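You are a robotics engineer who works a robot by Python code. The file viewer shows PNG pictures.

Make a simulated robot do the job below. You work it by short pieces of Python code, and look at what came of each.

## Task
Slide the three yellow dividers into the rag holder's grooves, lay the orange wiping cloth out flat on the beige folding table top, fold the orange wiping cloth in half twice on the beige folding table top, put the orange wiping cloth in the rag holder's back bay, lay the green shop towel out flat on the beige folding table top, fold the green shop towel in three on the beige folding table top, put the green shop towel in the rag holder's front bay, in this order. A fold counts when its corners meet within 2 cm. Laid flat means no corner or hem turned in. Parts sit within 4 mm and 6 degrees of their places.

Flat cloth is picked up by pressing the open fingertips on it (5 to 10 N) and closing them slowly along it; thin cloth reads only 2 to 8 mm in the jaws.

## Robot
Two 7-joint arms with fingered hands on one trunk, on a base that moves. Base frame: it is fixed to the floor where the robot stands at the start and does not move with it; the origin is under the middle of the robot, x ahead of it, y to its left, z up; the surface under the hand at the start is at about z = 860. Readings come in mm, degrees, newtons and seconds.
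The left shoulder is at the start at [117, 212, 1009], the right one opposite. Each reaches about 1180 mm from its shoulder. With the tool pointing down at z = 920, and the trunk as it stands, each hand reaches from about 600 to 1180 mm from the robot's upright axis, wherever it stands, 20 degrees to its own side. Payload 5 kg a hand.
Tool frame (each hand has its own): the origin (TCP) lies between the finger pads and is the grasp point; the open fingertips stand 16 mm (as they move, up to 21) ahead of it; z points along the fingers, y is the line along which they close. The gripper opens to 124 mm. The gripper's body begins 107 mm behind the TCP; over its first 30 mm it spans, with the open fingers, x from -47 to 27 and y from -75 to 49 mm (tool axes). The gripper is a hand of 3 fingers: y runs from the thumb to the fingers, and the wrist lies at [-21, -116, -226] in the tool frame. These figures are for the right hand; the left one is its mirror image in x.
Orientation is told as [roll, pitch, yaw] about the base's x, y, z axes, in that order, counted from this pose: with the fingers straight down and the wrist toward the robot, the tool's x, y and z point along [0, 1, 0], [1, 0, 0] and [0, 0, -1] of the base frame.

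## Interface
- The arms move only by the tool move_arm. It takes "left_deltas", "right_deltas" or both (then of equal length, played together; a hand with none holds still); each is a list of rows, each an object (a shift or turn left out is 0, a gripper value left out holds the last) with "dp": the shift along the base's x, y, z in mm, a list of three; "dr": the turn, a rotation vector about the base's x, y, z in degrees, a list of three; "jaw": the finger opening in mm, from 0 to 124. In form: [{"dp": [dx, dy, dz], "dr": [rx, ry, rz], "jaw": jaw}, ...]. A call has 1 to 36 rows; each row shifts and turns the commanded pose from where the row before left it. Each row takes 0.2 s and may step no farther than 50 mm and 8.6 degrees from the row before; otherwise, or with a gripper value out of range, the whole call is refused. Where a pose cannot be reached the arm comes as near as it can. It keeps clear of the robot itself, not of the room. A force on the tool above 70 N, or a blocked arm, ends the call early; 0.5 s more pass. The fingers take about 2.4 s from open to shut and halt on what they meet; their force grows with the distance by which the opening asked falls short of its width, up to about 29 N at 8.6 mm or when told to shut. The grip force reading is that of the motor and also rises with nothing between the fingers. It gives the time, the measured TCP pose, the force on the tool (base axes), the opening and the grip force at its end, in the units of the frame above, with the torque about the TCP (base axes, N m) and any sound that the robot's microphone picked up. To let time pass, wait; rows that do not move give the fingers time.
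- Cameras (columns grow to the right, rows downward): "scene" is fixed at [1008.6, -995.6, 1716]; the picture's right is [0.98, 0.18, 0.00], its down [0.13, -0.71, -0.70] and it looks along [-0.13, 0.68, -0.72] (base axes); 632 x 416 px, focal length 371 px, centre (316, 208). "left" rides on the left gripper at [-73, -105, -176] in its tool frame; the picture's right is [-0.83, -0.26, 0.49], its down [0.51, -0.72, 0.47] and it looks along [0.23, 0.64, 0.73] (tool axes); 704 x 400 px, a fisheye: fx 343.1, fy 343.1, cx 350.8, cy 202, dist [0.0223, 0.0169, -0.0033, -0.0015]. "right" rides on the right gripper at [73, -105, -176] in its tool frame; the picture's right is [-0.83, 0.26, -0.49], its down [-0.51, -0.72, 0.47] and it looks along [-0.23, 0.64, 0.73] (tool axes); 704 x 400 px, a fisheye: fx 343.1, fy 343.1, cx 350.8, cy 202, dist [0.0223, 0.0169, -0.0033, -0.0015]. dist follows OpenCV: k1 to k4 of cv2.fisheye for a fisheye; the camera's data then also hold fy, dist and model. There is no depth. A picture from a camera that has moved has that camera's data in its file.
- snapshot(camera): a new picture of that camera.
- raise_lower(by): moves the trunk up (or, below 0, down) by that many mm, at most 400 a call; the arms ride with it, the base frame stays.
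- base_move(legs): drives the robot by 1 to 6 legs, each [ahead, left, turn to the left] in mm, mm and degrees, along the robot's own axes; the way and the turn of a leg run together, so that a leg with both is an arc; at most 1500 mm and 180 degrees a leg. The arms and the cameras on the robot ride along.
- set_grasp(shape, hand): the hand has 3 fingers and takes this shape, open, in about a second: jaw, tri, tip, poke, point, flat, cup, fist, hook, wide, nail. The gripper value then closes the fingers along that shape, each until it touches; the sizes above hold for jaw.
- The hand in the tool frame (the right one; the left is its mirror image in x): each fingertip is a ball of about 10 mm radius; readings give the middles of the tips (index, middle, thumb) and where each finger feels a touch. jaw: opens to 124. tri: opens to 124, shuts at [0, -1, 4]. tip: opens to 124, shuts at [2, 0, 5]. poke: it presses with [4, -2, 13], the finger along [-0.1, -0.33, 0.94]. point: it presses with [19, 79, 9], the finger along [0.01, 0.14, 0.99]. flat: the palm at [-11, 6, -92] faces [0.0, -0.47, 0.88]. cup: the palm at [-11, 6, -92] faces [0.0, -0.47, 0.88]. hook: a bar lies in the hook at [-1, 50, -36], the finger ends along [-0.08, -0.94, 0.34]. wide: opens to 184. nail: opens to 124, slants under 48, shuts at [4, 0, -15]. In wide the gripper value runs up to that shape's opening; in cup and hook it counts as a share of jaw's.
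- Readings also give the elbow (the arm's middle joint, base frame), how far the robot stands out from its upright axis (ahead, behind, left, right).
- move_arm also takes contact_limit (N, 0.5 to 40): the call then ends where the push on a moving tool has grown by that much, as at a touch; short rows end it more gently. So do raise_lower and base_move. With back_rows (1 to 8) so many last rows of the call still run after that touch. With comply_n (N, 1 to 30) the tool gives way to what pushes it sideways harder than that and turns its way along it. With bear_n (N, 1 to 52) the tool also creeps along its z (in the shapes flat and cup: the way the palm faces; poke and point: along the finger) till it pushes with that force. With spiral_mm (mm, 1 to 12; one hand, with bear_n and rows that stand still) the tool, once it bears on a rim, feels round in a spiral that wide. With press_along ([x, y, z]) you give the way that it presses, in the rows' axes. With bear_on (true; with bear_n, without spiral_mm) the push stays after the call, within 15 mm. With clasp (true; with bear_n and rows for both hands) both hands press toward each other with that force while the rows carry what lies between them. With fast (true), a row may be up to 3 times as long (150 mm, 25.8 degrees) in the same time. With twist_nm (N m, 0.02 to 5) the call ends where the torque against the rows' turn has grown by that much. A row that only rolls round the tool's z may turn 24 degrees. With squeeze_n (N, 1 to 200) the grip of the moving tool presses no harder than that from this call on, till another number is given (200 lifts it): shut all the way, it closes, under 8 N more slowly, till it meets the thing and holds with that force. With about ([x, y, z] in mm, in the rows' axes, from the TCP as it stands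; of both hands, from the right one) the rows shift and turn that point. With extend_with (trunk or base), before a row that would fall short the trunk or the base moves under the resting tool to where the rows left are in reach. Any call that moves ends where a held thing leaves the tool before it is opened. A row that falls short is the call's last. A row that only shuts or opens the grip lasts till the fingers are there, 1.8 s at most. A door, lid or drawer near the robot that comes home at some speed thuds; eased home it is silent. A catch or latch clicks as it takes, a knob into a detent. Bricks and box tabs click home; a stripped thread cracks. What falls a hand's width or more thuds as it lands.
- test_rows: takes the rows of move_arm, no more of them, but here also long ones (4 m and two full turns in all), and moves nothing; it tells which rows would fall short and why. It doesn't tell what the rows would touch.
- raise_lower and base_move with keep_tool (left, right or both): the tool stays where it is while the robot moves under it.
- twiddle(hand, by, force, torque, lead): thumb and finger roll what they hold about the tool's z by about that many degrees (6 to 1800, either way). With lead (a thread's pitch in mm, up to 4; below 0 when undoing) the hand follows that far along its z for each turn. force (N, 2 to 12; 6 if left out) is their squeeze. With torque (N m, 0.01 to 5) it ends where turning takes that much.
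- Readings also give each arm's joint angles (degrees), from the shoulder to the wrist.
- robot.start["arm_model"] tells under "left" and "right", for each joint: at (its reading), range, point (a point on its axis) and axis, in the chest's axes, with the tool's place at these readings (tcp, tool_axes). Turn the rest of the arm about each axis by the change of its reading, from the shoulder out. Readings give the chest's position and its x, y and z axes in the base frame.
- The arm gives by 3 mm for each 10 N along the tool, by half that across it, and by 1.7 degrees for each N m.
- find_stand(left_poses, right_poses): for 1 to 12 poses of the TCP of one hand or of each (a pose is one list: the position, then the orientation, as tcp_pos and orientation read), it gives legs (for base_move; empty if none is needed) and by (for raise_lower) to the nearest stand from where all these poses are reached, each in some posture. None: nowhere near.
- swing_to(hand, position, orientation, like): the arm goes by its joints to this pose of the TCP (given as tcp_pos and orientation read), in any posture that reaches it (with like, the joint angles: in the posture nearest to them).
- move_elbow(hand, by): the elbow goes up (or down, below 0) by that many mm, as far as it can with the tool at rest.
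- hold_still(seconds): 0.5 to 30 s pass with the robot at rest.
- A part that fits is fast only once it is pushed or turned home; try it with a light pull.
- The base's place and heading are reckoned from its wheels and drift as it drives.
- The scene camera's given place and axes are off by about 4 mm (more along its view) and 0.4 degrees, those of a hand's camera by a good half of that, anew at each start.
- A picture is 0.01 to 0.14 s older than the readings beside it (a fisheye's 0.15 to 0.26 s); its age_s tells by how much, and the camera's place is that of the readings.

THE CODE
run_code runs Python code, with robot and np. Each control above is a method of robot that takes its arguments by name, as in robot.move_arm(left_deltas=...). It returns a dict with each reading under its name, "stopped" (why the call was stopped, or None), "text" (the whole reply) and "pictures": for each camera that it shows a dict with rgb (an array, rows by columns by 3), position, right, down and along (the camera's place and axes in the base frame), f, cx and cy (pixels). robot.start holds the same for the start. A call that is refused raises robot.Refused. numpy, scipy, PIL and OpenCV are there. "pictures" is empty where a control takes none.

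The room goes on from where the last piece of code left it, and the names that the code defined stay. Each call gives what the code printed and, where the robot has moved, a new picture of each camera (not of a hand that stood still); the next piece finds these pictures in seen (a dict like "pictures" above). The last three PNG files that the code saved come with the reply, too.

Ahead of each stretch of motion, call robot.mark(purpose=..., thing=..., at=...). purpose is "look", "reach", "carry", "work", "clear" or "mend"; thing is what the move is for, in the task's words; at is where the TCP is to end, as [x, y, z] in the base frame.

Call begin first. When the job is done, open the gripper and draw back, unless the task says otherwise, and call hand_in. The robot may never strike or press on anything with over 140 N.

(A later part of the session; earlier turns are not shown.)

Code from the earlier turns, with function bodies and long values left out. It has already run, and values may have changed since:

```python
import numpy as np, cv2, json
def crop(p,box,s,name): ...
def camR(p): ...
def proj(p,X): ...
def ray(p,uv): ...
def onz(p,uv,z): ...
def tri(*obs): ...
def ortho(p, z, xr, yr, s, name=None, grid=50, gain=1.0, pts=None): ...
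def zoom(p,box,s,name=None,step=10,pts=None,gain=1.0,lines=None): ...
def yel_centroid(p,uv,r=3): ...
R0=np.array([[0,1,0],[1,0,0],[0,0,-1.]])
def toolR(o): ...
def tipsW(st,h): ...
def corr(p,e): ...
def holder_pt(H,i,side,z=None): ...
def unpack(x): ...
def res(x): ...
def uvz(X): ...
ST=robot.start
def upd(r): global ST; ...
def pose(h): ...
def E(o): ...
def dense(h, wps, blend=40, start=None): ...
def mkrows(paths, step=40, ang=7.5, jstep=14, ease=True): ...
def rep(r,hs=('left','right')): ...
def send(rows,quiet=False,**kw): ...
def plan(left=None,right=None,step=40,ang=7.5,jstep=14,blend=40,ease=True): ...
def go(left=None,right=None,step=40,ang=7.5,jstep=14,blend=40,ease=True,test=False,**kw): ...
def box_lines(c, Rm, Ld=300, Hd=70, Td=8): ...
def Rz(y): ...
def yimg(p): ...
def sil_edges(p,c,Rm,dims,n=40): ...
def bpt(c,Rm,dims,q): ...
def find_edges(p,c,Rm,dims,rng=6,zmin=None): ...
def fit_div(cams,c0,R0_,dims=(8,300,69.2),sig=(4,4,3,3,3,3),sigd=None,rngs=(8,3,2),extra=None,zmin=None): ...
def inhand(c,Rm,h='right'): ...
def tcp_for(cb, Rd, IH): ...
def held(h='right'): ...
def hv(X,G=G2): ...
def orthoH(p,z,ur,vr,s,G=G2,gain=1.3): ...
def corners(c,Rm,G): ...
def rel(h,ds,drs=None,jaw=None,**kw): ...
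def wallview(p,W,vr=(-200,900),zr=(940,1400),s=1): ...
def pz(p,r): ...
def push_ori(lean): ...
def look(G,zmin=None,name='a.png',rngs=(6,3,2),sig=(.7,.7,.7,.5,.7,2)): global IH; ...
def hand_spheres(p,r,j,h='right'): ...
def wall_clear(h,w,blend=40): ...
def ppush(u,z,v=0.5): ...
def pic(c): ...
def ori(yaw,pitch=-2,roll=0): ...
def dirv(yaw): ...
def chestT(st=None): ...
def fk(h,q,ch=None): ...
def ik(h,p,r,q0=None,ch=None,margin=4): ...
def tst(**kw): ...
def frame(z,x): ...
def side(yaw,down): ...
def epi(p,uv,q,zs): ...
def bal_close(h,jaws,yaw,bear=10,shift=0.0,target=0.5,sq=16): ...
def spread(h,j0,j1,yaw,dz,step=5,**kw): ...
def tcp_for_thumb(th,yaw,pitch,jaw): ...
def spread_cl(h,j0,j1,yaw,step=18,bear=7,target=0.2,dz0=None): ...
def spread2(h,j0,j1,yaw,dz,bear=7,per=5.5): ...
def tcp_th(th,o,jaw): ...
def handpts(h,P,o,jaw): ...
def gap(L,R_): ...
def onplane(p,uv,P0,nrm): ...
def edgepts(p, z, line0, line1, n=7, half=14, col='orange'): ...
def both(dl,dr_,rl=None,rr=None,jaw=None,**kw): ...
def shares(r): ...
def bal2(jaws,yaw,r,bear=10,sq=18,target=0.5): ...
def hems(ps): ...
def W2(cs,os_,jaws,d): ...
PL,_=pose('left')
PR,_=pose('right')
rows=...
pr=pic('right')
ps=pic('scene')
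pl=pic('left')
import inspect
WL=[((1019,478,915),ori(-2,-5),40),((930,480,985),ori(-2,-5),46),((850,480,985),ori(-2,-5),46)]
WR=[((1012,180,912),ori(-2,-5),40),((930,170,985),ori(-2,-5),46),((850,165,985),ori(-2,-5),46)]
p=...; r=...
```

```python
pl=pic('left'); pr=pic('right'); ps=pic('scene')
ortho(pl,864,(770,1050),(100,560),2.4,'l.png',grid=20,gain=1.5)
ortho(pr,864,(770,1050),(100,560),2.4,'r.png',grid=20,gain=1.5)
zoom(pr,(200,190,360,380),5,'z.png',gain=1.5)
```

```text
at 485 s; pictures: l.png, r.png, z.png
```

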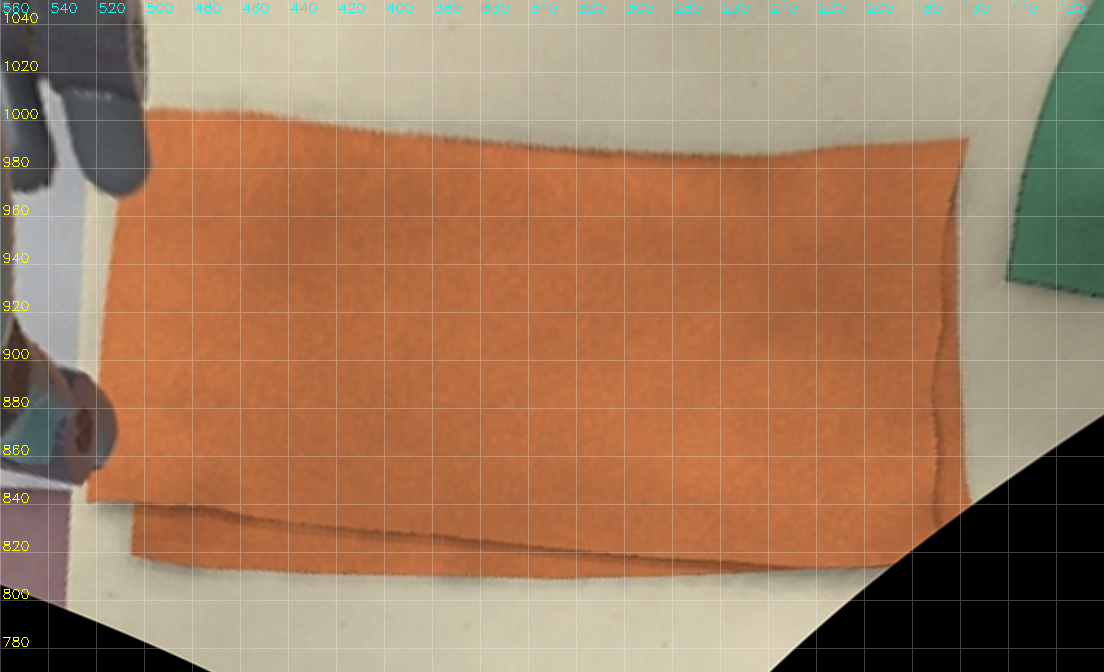

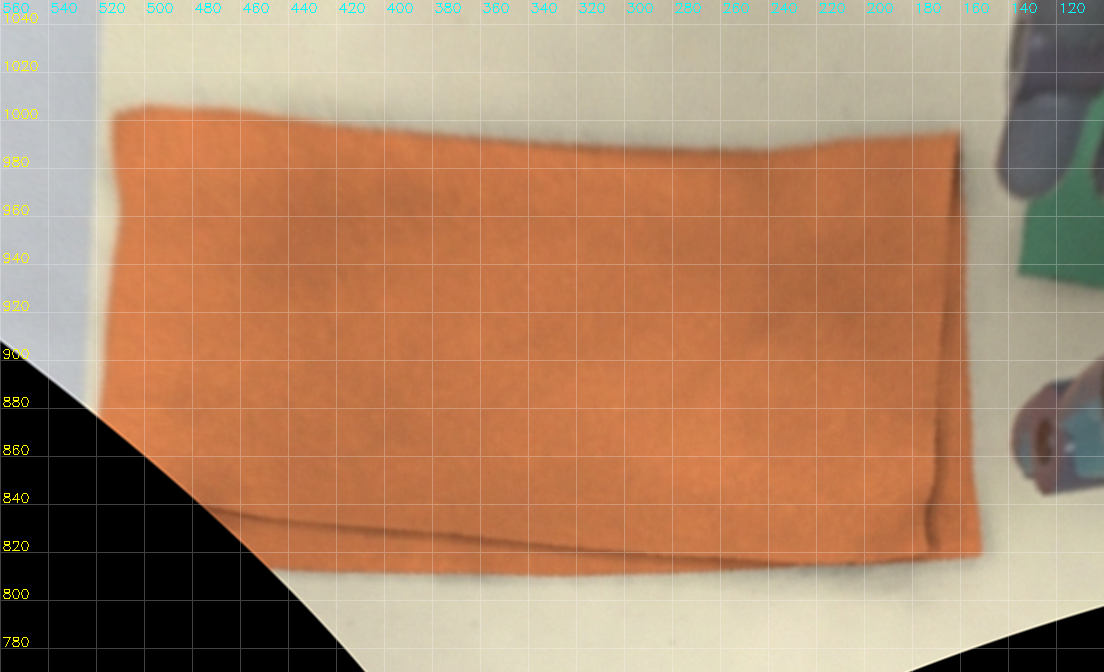

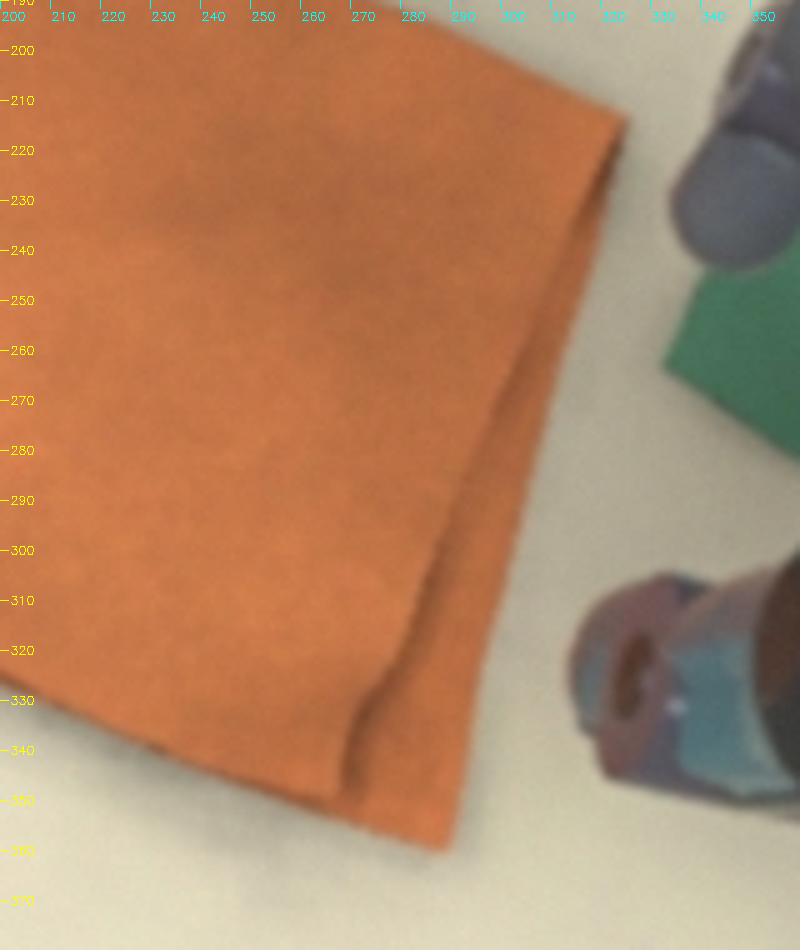

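```python
oL=ori(-2,-14); oR=ori(-2,-14)
PL=tcp_th(np.array([820,480,880.]),oL,40); PR=tcp_th(np.array([832,197,890.]),oR,40)
print(PL,PR)
WL=[(PL+[0,0,30],oL,40),(PL,oL,40)]
WR=[(PR+[0,0,30],oR,40),(PR,oR,40)]
r=tst(left=WL,right=WR); print(r['text'][:100])
if 'every row' in r['text']:
    robot.mark(purpose='reach',thing='orange wiping cloth',at=[float(v) for v in PR])
    r=go(left=WL,right=WR)
    print(tipsW(ST,'left'),tipsW(ST,'right'))
    pl=pic('left'); pr=pic('right'); ps=pic('scene')
    ortho(pl,864,(780,900),(400,540),6,'l.png',grid=10,gain=1.5)
    ortho(pr,866,(780,900),(120,260),6,'r.png',grid=10,gain=1.5)
```

```text
[848.12 479.02 891.14] [860.12 196.02 901.14]
4 rows: every row is in reach
every row is in reach
left fingertips at the last pose, as now bent (base frame): [[881.0, 466.0, 89
left [848.4, 478.8, 889.6] [0.1, -13.7, -2.0] F [0.6, 0.6, 0.4] T [0.0, 0.04, 0.0] w 40.1 g 0.1
right [860.0, 196.8, 901.7] [-0.2, -13.4, -2.0] F [-0.6, 0.4, -0.8] T [0.01, -0.05, 0.0] w 39.3 g 0.0
  | left joints allow a turn about the tool's z of: [210.0, -130.0] / right joints allow a turn about the tool's z of: [320.0, -60.0]
[[878.33 468.76 892.12]
 [879.38 492.24 891.19]
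 [818.98 479.73 878.2 ]] [[890.85 204.31 903.71]
 [890.11 179.22 903.11]
 [831.05 197.79 889.97]]
at 486 s; pictures: scene, right, left, l.png, r.png
```

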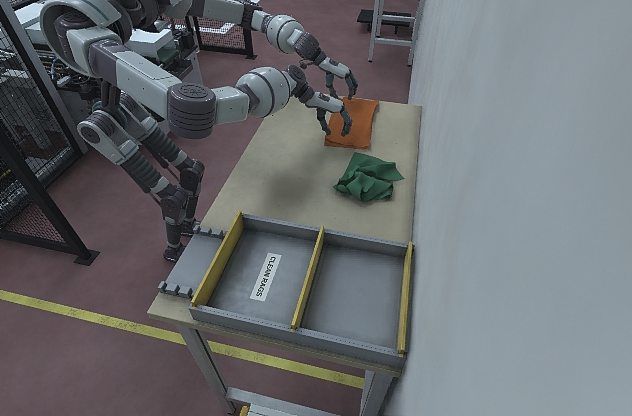

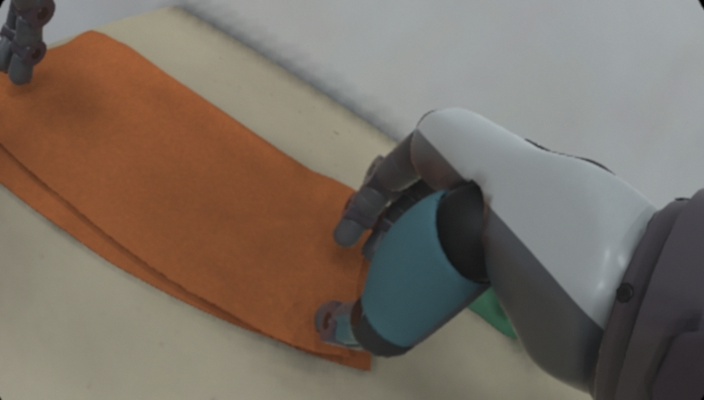

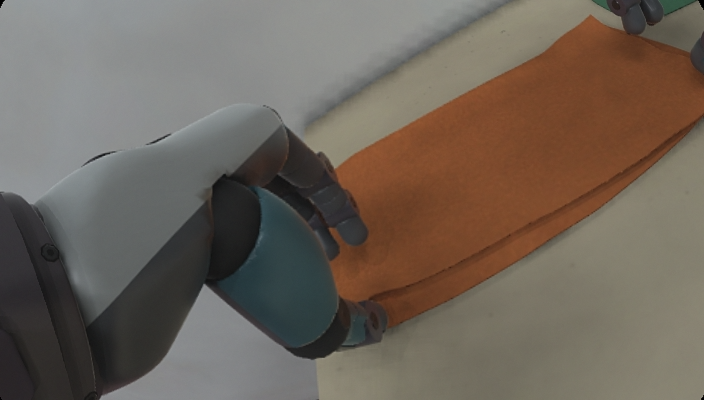

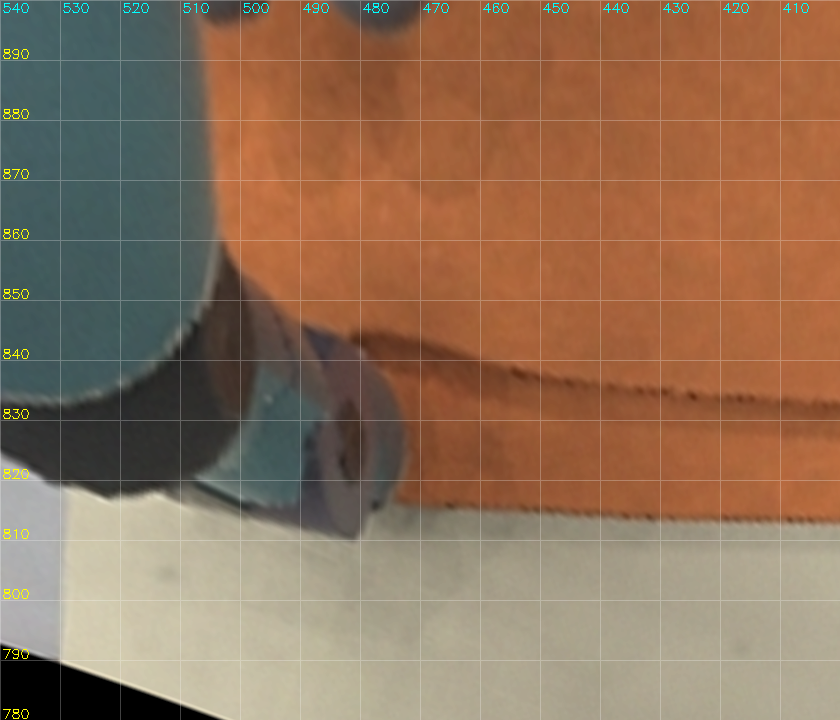

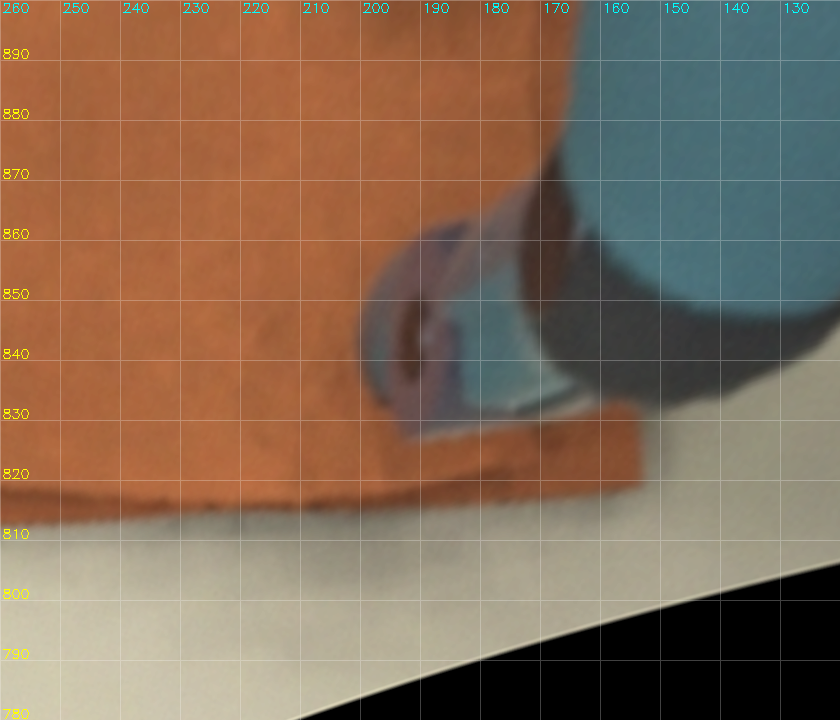

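```python
robot.mark(purpose='work',thing='orange wiping cloth',at=[860,174,885])
r=rel('left',[[2,0,-3],[0,0,0],[0,0,0]],bear_n=8,bear_on=True,press_along=[0,0,-1])
print(tipsW(ST,'left'))
r=rel('right',[[0,0,-10]],quiet=True)
r=rel('right',[[0,0,0],[0,0,0],[0,-3,0],[0,-4,0],[0,-5,0],[0,-4,0],[0,-3,0],[0,0,0]],bear_n=2.5,press_along=[0,0,-1])
print(tipsW(ST,'right'))
pl=pic('left'); pr=pic('right'); ps=pic('scene')
ortho(pl,864,(770,1050),(100,560),2.4,'l.png',grid=20,gain=1.5)
ortho(pr,864,(770,1050),(100,560),2.4,'r.png',grid=20,gain=1.5)
ortho(ps,864,(770,1050),(100,560),2.4,'s.png',grid=20,gain=1.5)
```

```text
left [848.1, 477.9, 884.0] [0.1, -13.5, -2.0] F [-2.3, -0.1, 8.9] T [0.02, 0.28, -0.01] w 40.1 g 0.0
  | left joints allow a turn about the tool's z of: [210.0, -130.0]
[[878.04 467.86 886.42]
 [879.08 491.34 885.49]
 [820.27 478.58 874.02]]
right [862.0, 178.0, 884.4] [-0.1, -13.3, -2.0] F [0.3, 0.8, 2.8] T [-0.01, 0.07, -0.01] w 39.9 g 0.2
  | right joints allow a turn about the tool's z of: [320.0, -60.0]
[[892.85 185.52 886.37]
 [892.12 160.43 885.73]
 [834.33 179.16 873.74]]
at 490 s; pictures: scene, right, left, l.png, r.png, s.png
```

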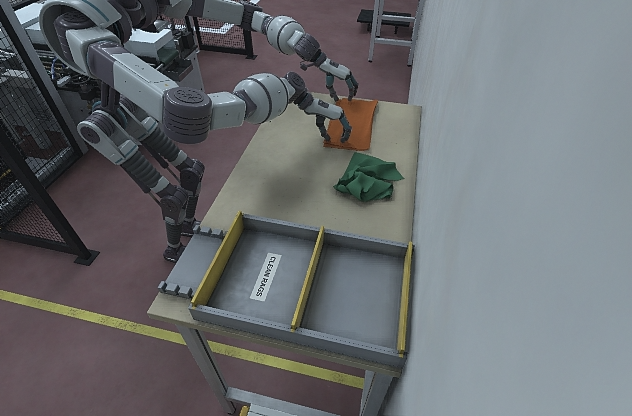

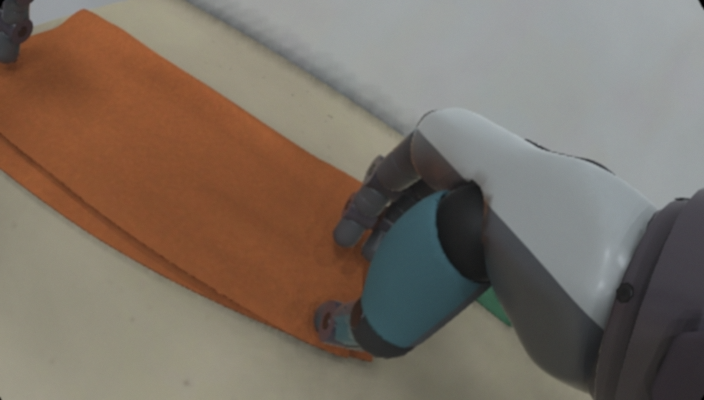

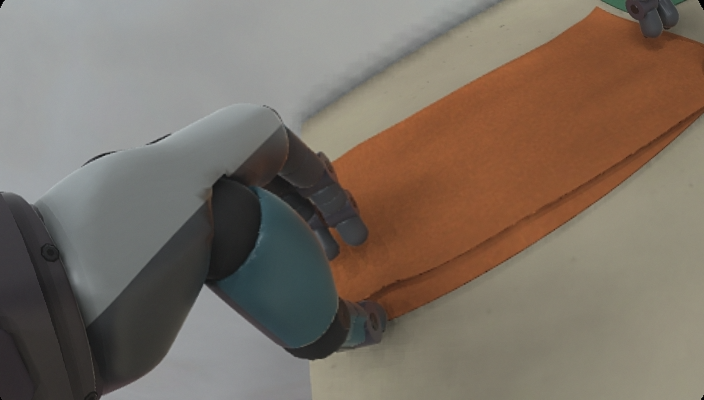

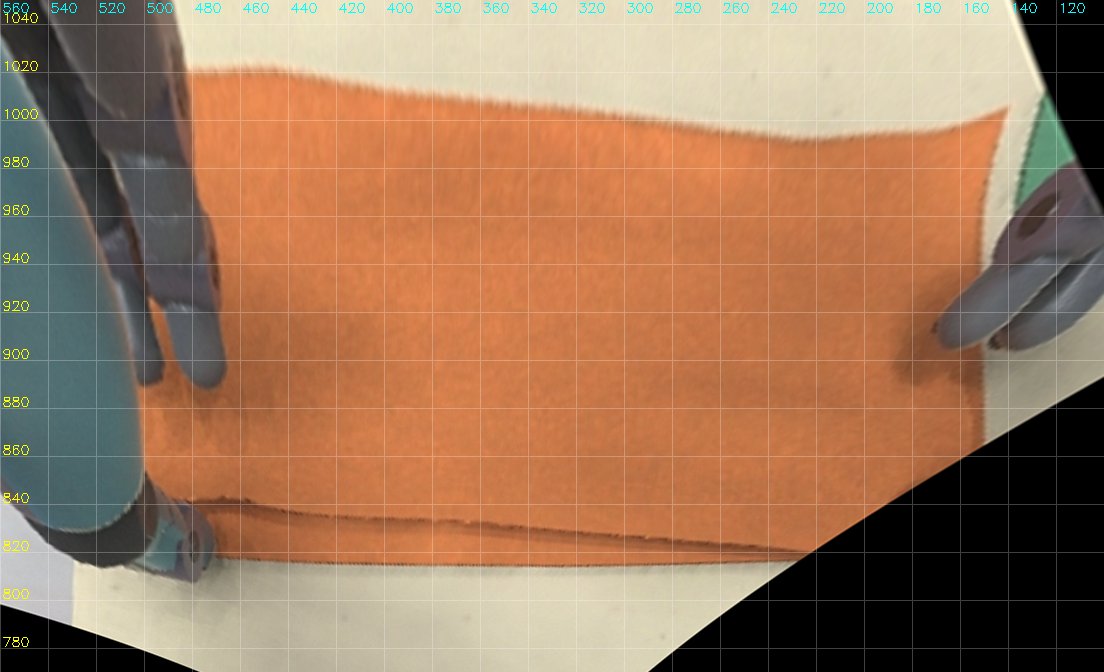

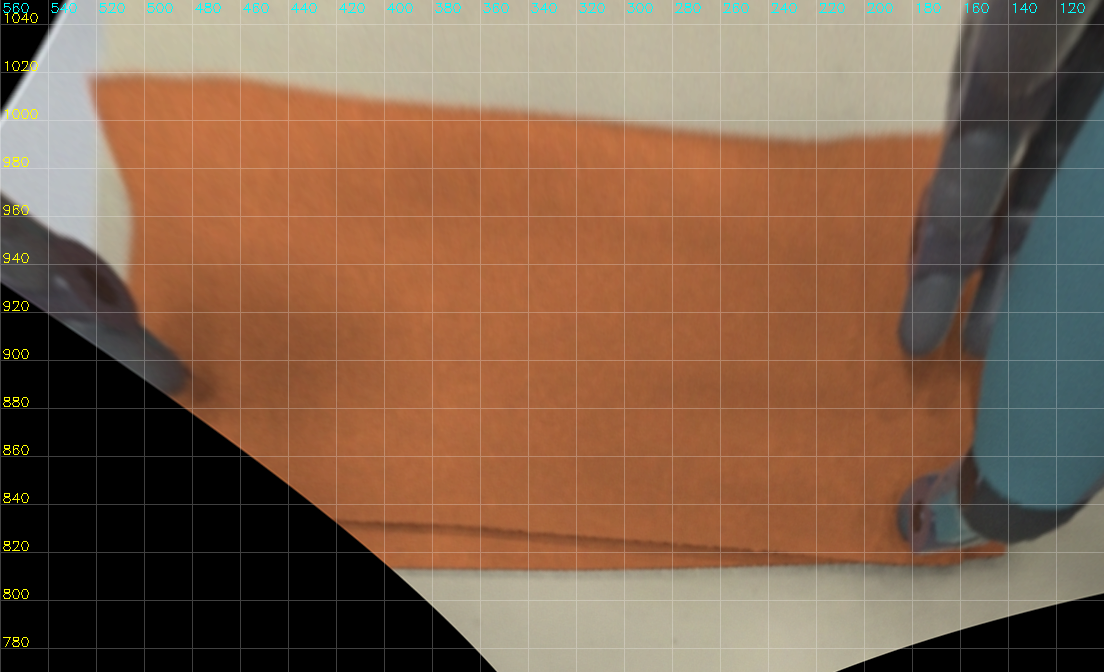

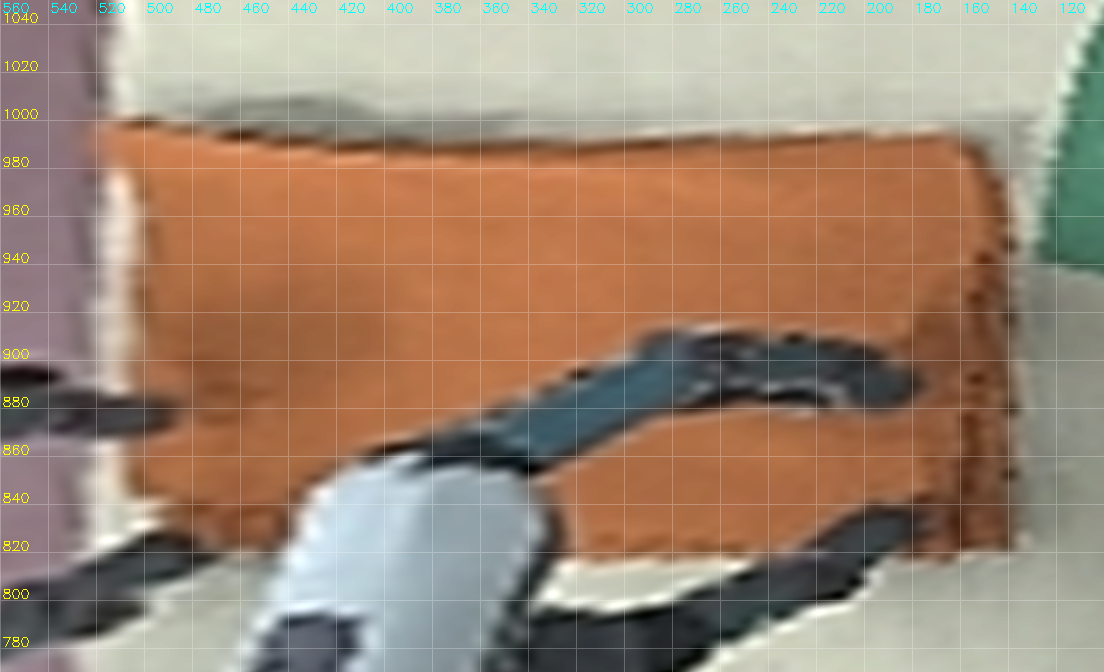

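```python
zoom(pl,(320,250,460,370),7,'l.png',gain=1.6)
zoom(pr,(280,280,400,380),8,'r.png',gain=1.6)
zoom(ps,(315,85,385,160),12,'s.png',gain=1.3)
print(ST['left_touch'] if 'left_touch' in ST else list(ST.keys()))
```

```text
[None, None, [-4.1, -35.5, 15.5]]
at 490 s; pictures: l.png, r.png, s.png
```

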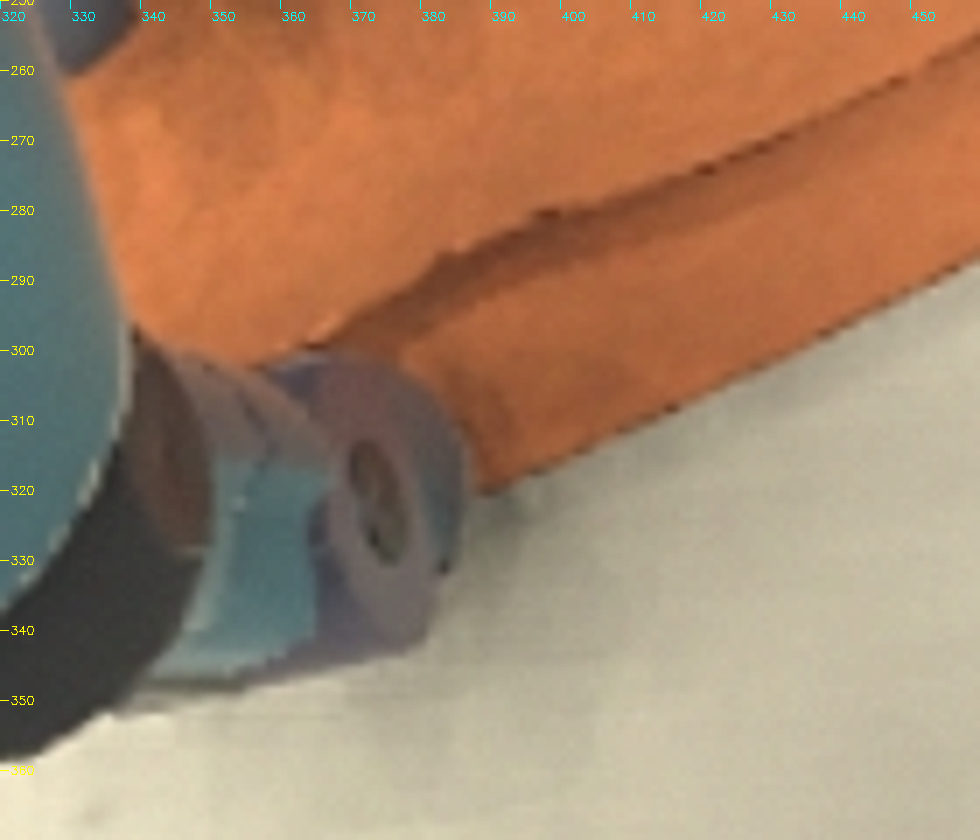

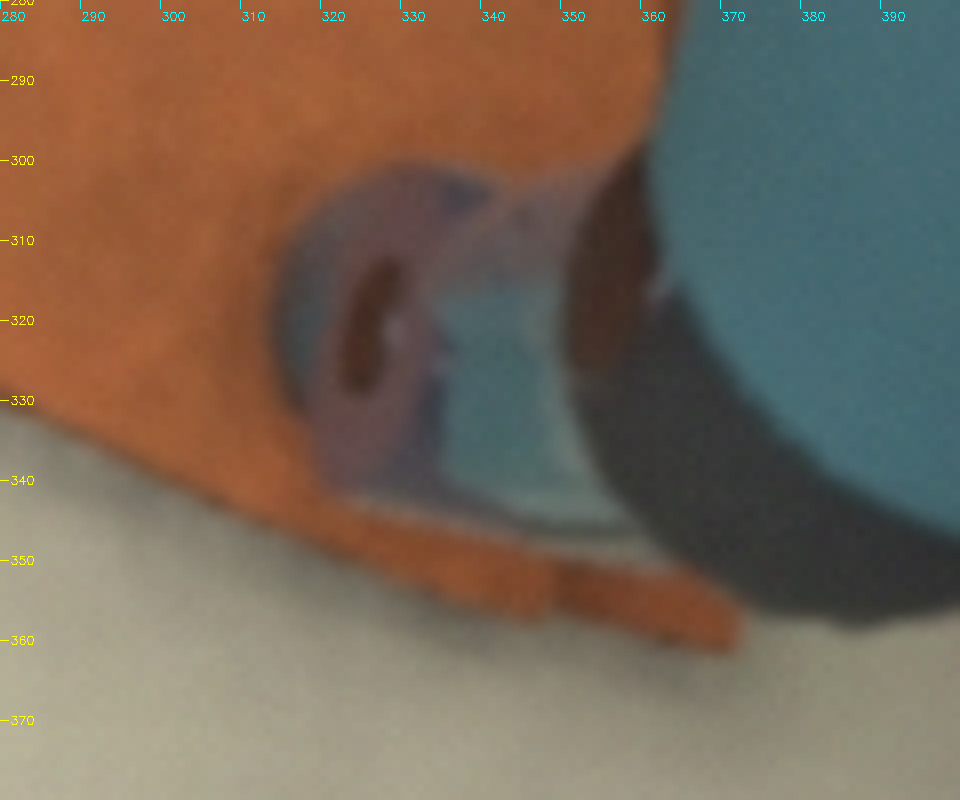

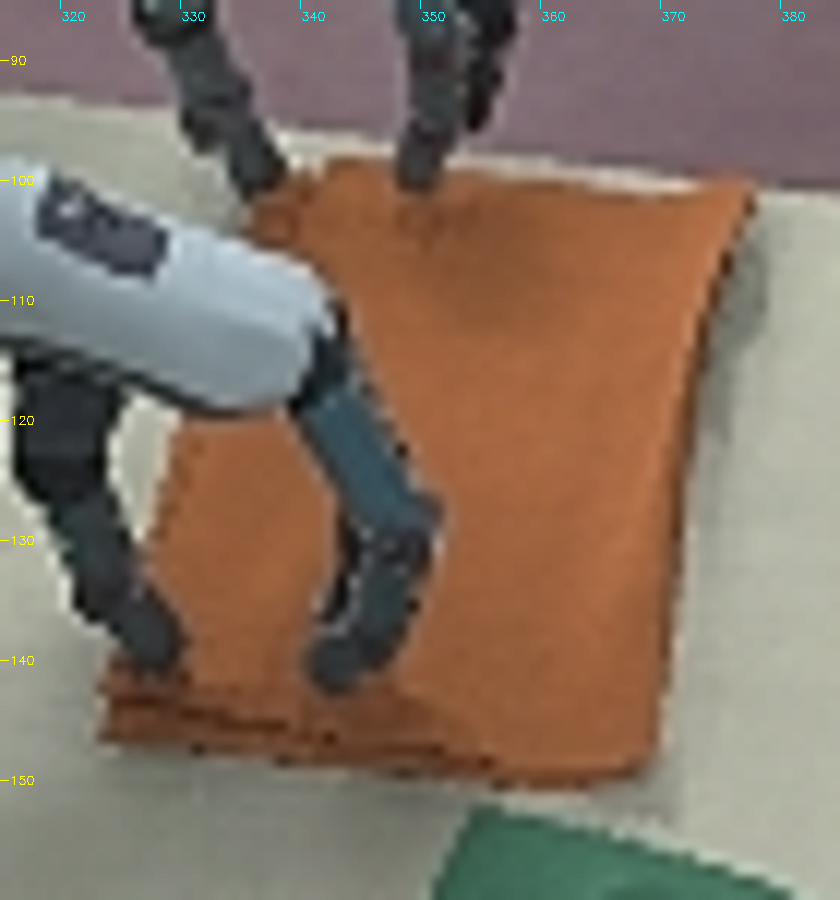

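```python
def touchW(h):
    P,o=pose(h); M=o.as_matrix()@R0 if not hasattr(R0,'as_matrix') else (o*R0).as_matrix()
    return [None if t is None else np.round(P+M@np.array(t),1) for t in ST[h+'_touch']]
print(touchW('left'),touchW('right'))
robot.mark(purpose='mend',thing='orange wiping cloth',at=[855,477,885])
r=rel('left',[[1,0,7],[6,-1,0]],quiet=True)
r=rel('left',[[0,0,-2],[0,0,0],[0,0,0]],bear_n=7,bear_on=True,press_along=[0,0,-1])
print(tipsW(ST,'left')[2],touchW('left'))
robot.mark(purpose='work',thing='orange wiping cloth',at=[861,166,885])
r=rel('right',[[0,-3,0],[-1,-4,0],[0,-3,0],[0,0,0]],bear_n=2.5,press_along=[0,0,-1])
print(tipsW(ST,'right')[2],touchW('right'))
pl=pic('left'); pr=pic('right'); ps=pic('scene')
ortho(pl,864,(780,900),(400,540),6,'l.png',grid=10,gain=1.5)
ortho(pr,866,(780,900),(120,260),6,'r.png',grid=10,gain=1.5)
ortho(ps,864,(770,1050),(100,560),2.4,'s.png',grid=20,gain=1.5)
```

```text
Traceback (most recent call last):
  File "code237", line 4, in <module>
    print(touchW('left'),touchW('right'))
                         ~~~~~~^^^^^^^^^
  File "code237", line 3, in touchW
    return [None if t is None else np.round(P+M@np.array(t),1) for t in ST[h+'_touch']]
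                                                                        ~~^^^^^^^^^^^^
KeyError: 'right_touch'
at 490 s; pictures: none, as the robot has not moved
```

```python
print([k for k in ST.keys() if 'touch' in k or 'tip' in k])
def touchW(h):
    P,o=pose(h); M=o.as_matrix()@R0 if not hasattr(R0,'as_matrix') else (o*R0).as_matrix()
    T=ST.get(h+'_touch') or [None]*3
    return [None if t is None else np.round(P+M@np.array(t),1) for t in T]
print(touchW('left'),touchW('right'))
robot.mark(purpose='mend',thing='orange wiping cloth',at=[855,477,885])
r=rel('left',[[1,0,7],[6,-1,0]],quiet=True)
r=rel('left',[[0,0,-2],[0,0,0],[0,0,0]],bear_n=7,bear_on=True,press_along=[0,0,-1])
print(tipsW(ST,'left')[2],touchW('left'))
robot.mark(purpose='work',thing='orange wiping cloth',at=[861,166,885])
r=rel('right',[[0,-3,0],[-1,-4,0],[0,-3,0],[0,0,0]],bear_n=2.5,press_along=[0,0,-1])
print(tipsW(ST,'right')[2],touchW('right'))
pl=pic('left'); pr=pic('right'); ps=pic('scene')
ortho(pl,864,(780,900),(400,540),6,'l.png',grid=10,gain=1.5)
ortho(pr,866,(780,900),(120,260),6,'r.png',grid=10,gain=1.5)
ortho(ps,864,(770,1050),(100,560),2.4,'s.png',grid=20,gain=1.5)
```

```text
['left_fingertips', 'left_touch', 'right_fingertips']
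[None, None, array([818.4, 475.5, 860.3])] [None, None, None]
left [857.1, 475.7, 882.9] [0.1, -13.6, -1.9] F [-1.2, -0.4, 6.9] T [-0.02, 0.26, -0.03] w 40.5 g 0.0
  | left joints allow a turn about the tool's z of: [210.0, -130.0]
[828.45 476.06 872.88] [None, None, None]
right [860.6, 168.0, 884.9] [-0.1, -13.3, -2.0] F [0.6, 1.2, 1.8] T [0.02, 0.04, -0.04] w 40.2 g 0.1
  | right joints allow a turn about the tool's z of: [330.0, -60.0]
[831.67 168.7  873.44] [None, None, None]
at 493 s; pictures: scene, right, left, l.png, r.png, s.png
```

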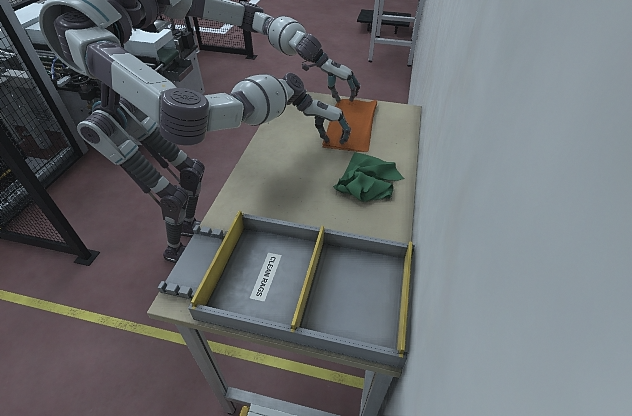

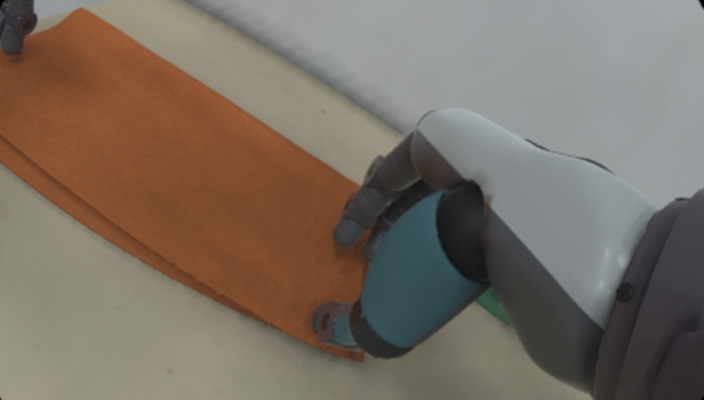

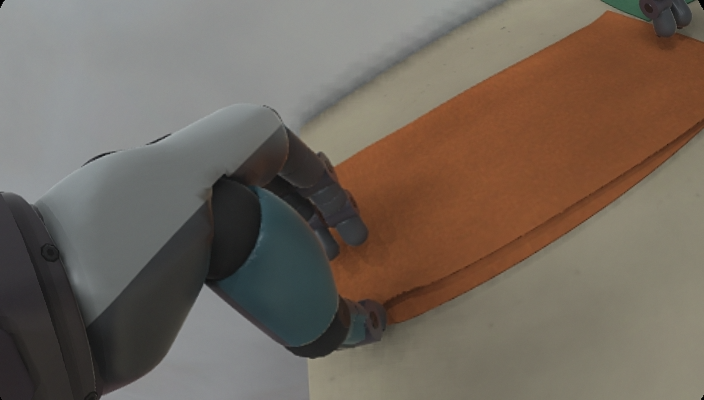

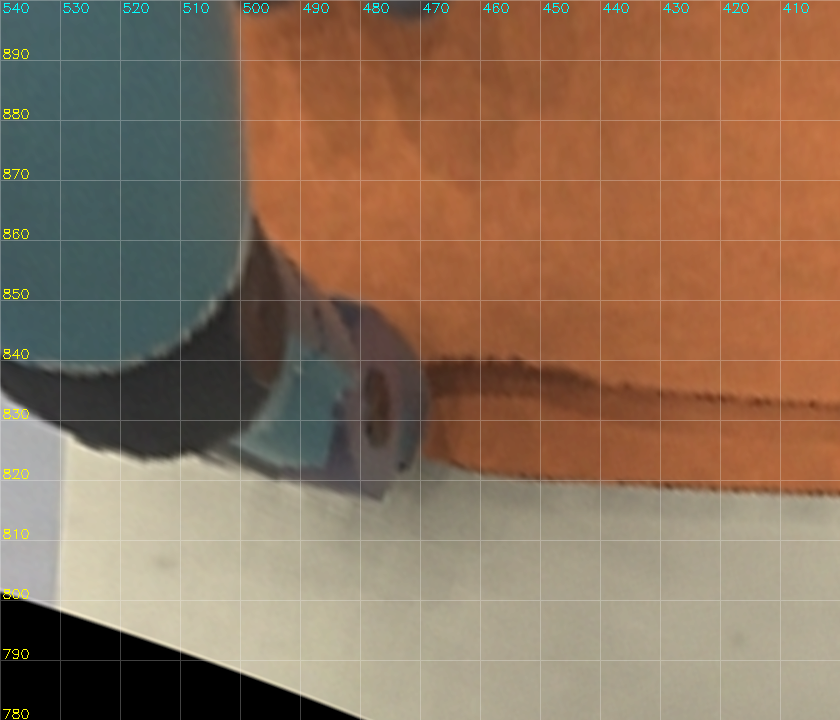

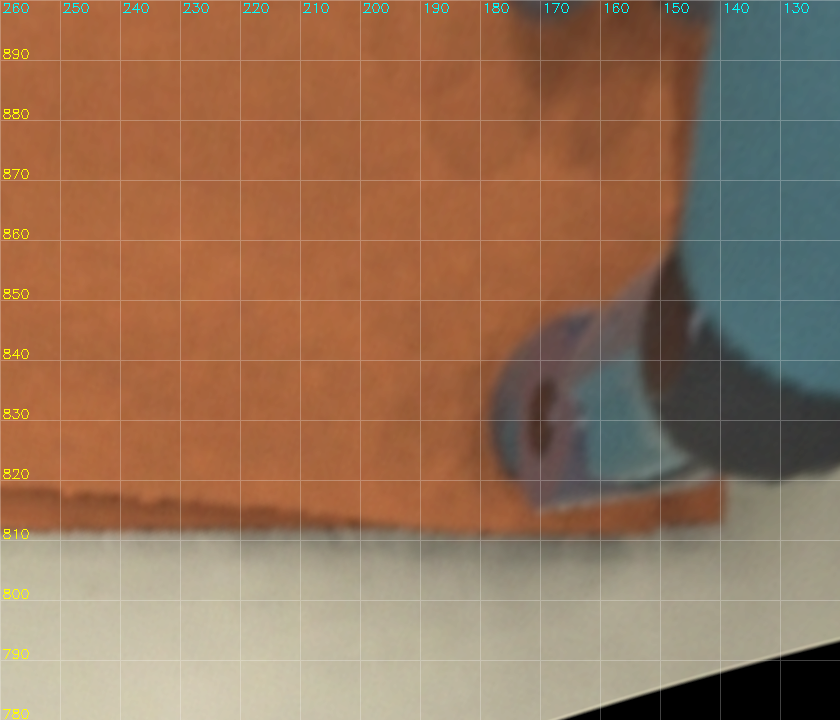

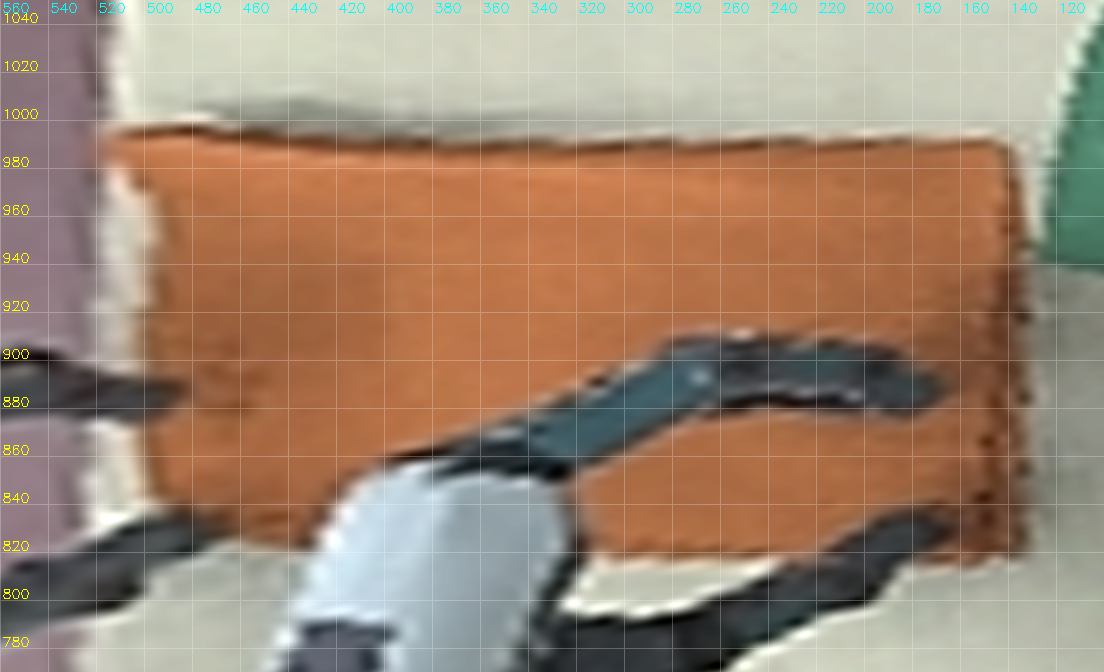

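```python
robot.mark(purpose='work',thing='orange wiping cloth',at=[861,156,885])
r=rel('right',[[0,-3,0],[0,-4,0],[0,-4,0],[0,0,0]],bear_n=2.5,press_along=[0,0,-1])
print(tipsW(ST,'right')[2])
robot.mark(purpose='clear',thing='orange wiping cloth',at=[900,470,960])
r=both([[0,0,0],[-1,0,8],[0,0,25],[5,0,30],[5,0,12]],[[0,0,10],[0,0,20],[0,0,30],[0,0,15],[0,0,0]])
pl=pic('left'); pr=pic('right'); ps=pic('scene')
ortho(pl,864,(770,1050),(100,560),2.4,'l.png',grid=20,gain=1.5)
ortho(pr,864,(770,1050),(100,560),2.4,'r.png',grid=20,gain=1.5)
ortho(ps,864,(770,1050),(100,560),2.4,'s.png',grid=20,gain=1.5)
```

```text
right [860.1, 156.9, 886.9] [-0.1, -13.3, -2.0] F [-0.1, 0.6, 1.0] T [0.01, 0.07, 0.0] w 40.2 g 0.0
  | right joints allow a turn about the tool's z of: [330.0, -60.0]
[831.17 157.6  875.44]
left [866.9, 477.9, 955.8] [0.1, -13.8, -1.9] F [0.0, 0.5, -0.5] T [0.02, 0.02, -0.01] w 41.3 g 0.1
right [861.8, 156.6, 960.0] [-0.2, -13.3, -1.9] F [0.3, 0.4, 0.6] T [-0.02, 0.0, 0.04] w 39.8 g 0.1
  | left joints allow a turn about the tool's z of: [210.0, -130.0] / right joints allow a turn about the tool's z of: [300.0, -60.0]
at 496 s; pictures: scene, right, left, l.png, r.png, s.png
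```

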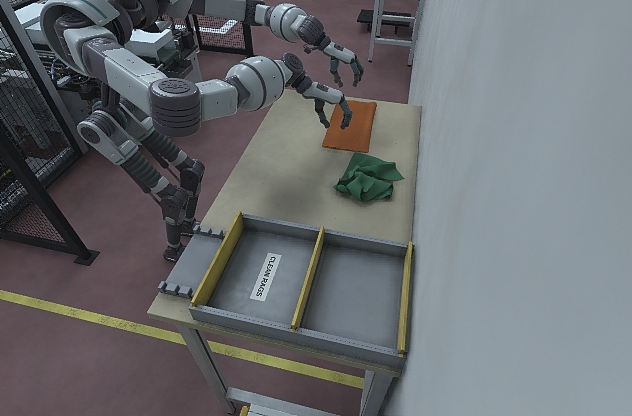

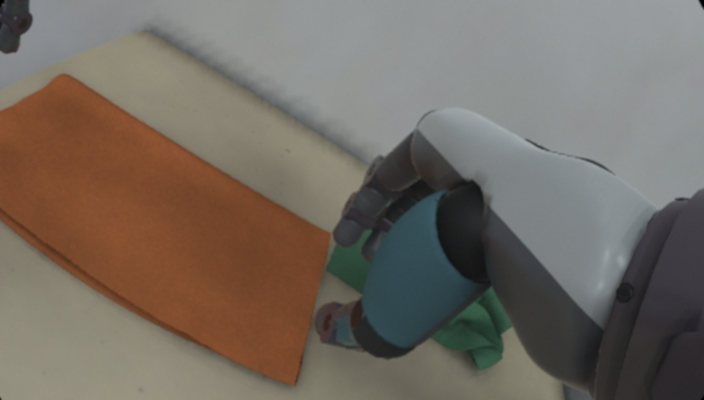

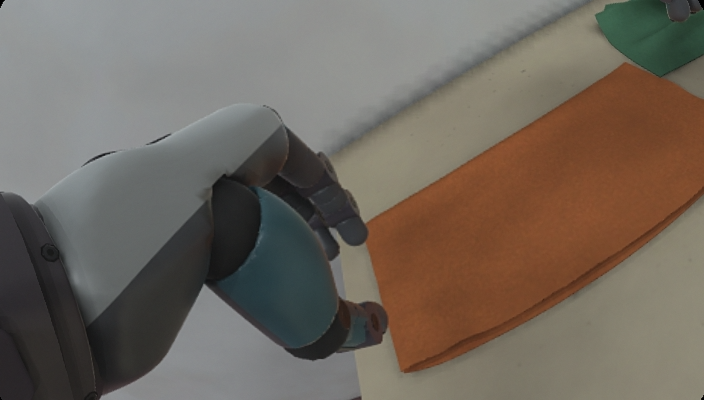

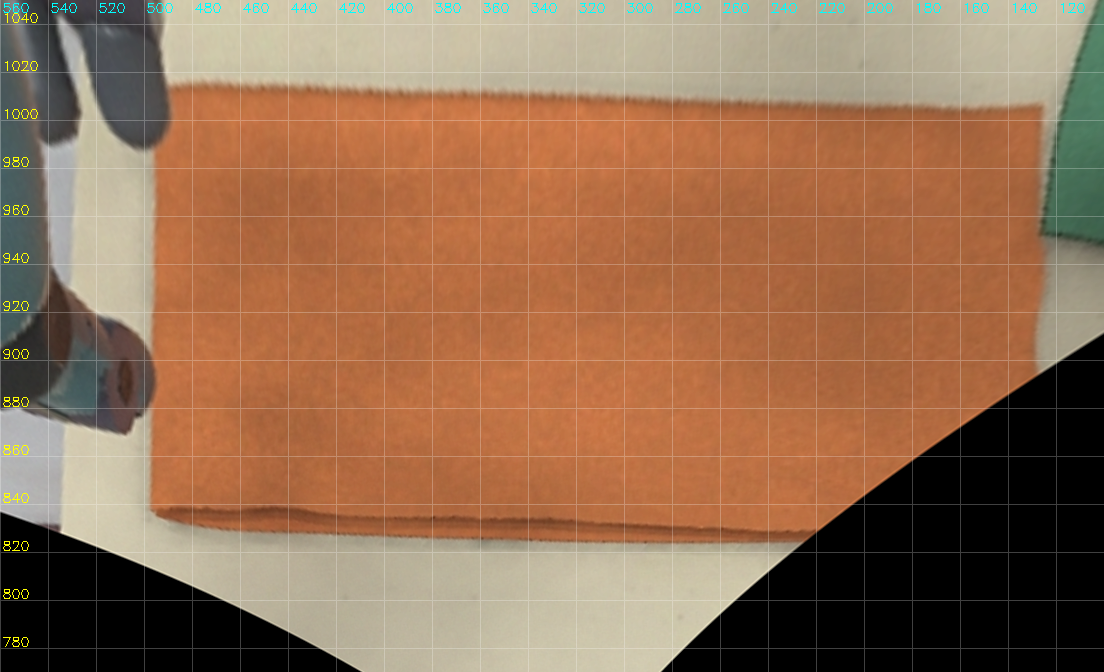

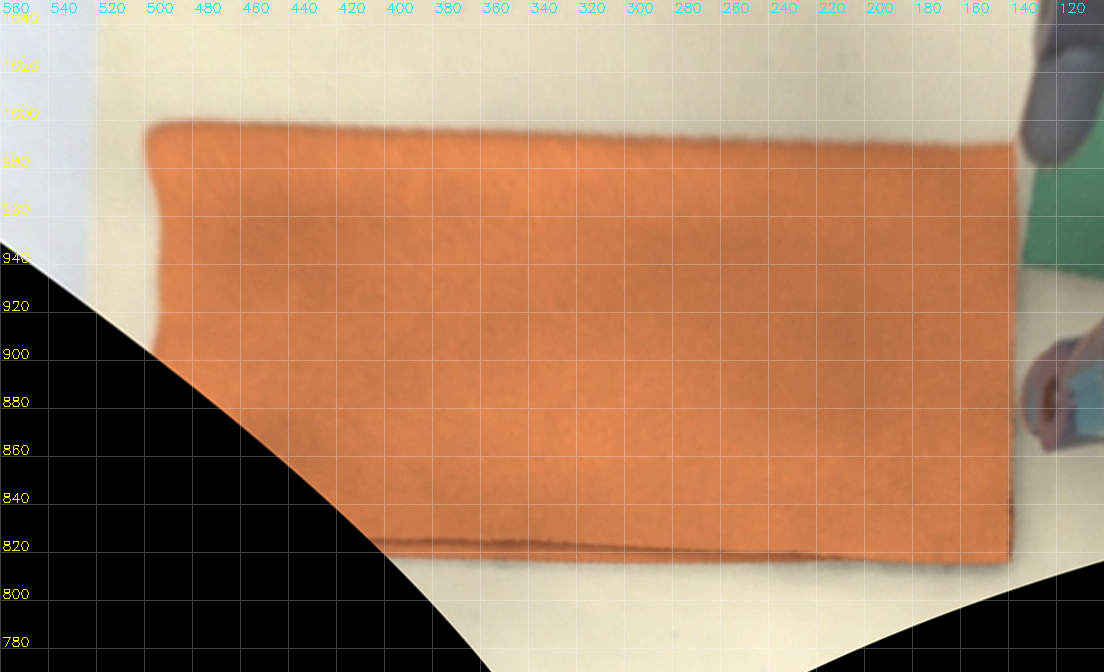

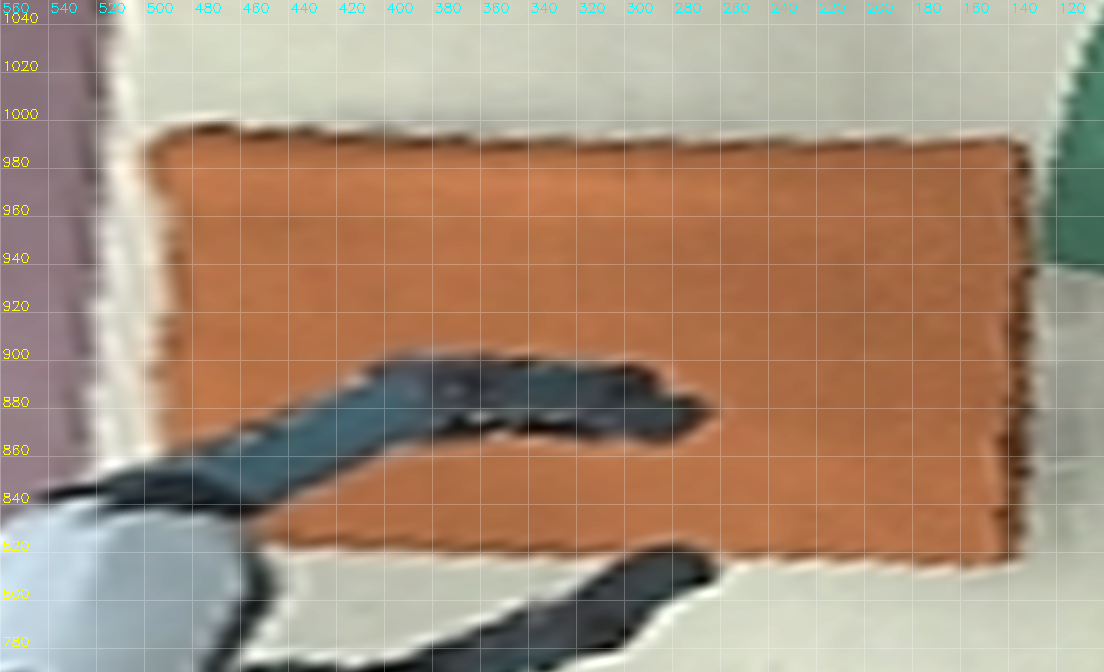

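```python
pl=pic('left'); pr=pic('right'); ps=pic('scene')
ortho(pl,866,(770,1050),(100,560),2.4,'l.png',grid=20,gain=1.5)
ortho(pr,866,(770,1050),(100,560),2.4,'r.png',grid=20,gain=1.5)
np.set_printoptions(suppress=True,precision=1)
for nm,p in (('L',pl),('R',pr),('S',ps)):
    print(nm,'left end',np.array(edgepts(p,866,(975,492),(835,494),n=6))[:,:2].T)
    print(nm,'right end',np.array(edgepts(p,866,(825,139),(975,138),n=6,half=8))[:,:2].T)
    print(nm,'hem',np.array(edgepts(p,864,(824,480),(815,150),n=7))[:,:2].T)
    print(nm,'fold',np.array(edgepts(p,872,(988,150),(995,480),n=7))[:,:2].T)
```

```text
L left end [[975.  947.  919.  891.  863.  835. ]
 [494.5 494.6 495.  493.4 495.8 494.2]]
Traceback (most recent call last):
  File "code240", line 7, in <module>
    print(nm,'right end',np.array(edgepts(p,866,(825,139),(975,138),n=6,half=8))[:,:2].T)
                         ~~~~~~~~~~~~~~~~~~~~~~~~~~~~~~~~~~~~~~~~~~~~~~~~~~~~~~~^^^^^^
IndexError: too many indices for array: array is 1-dimensional, but 2 were indexed
at 496 s; pictures: l.png, r.png
```

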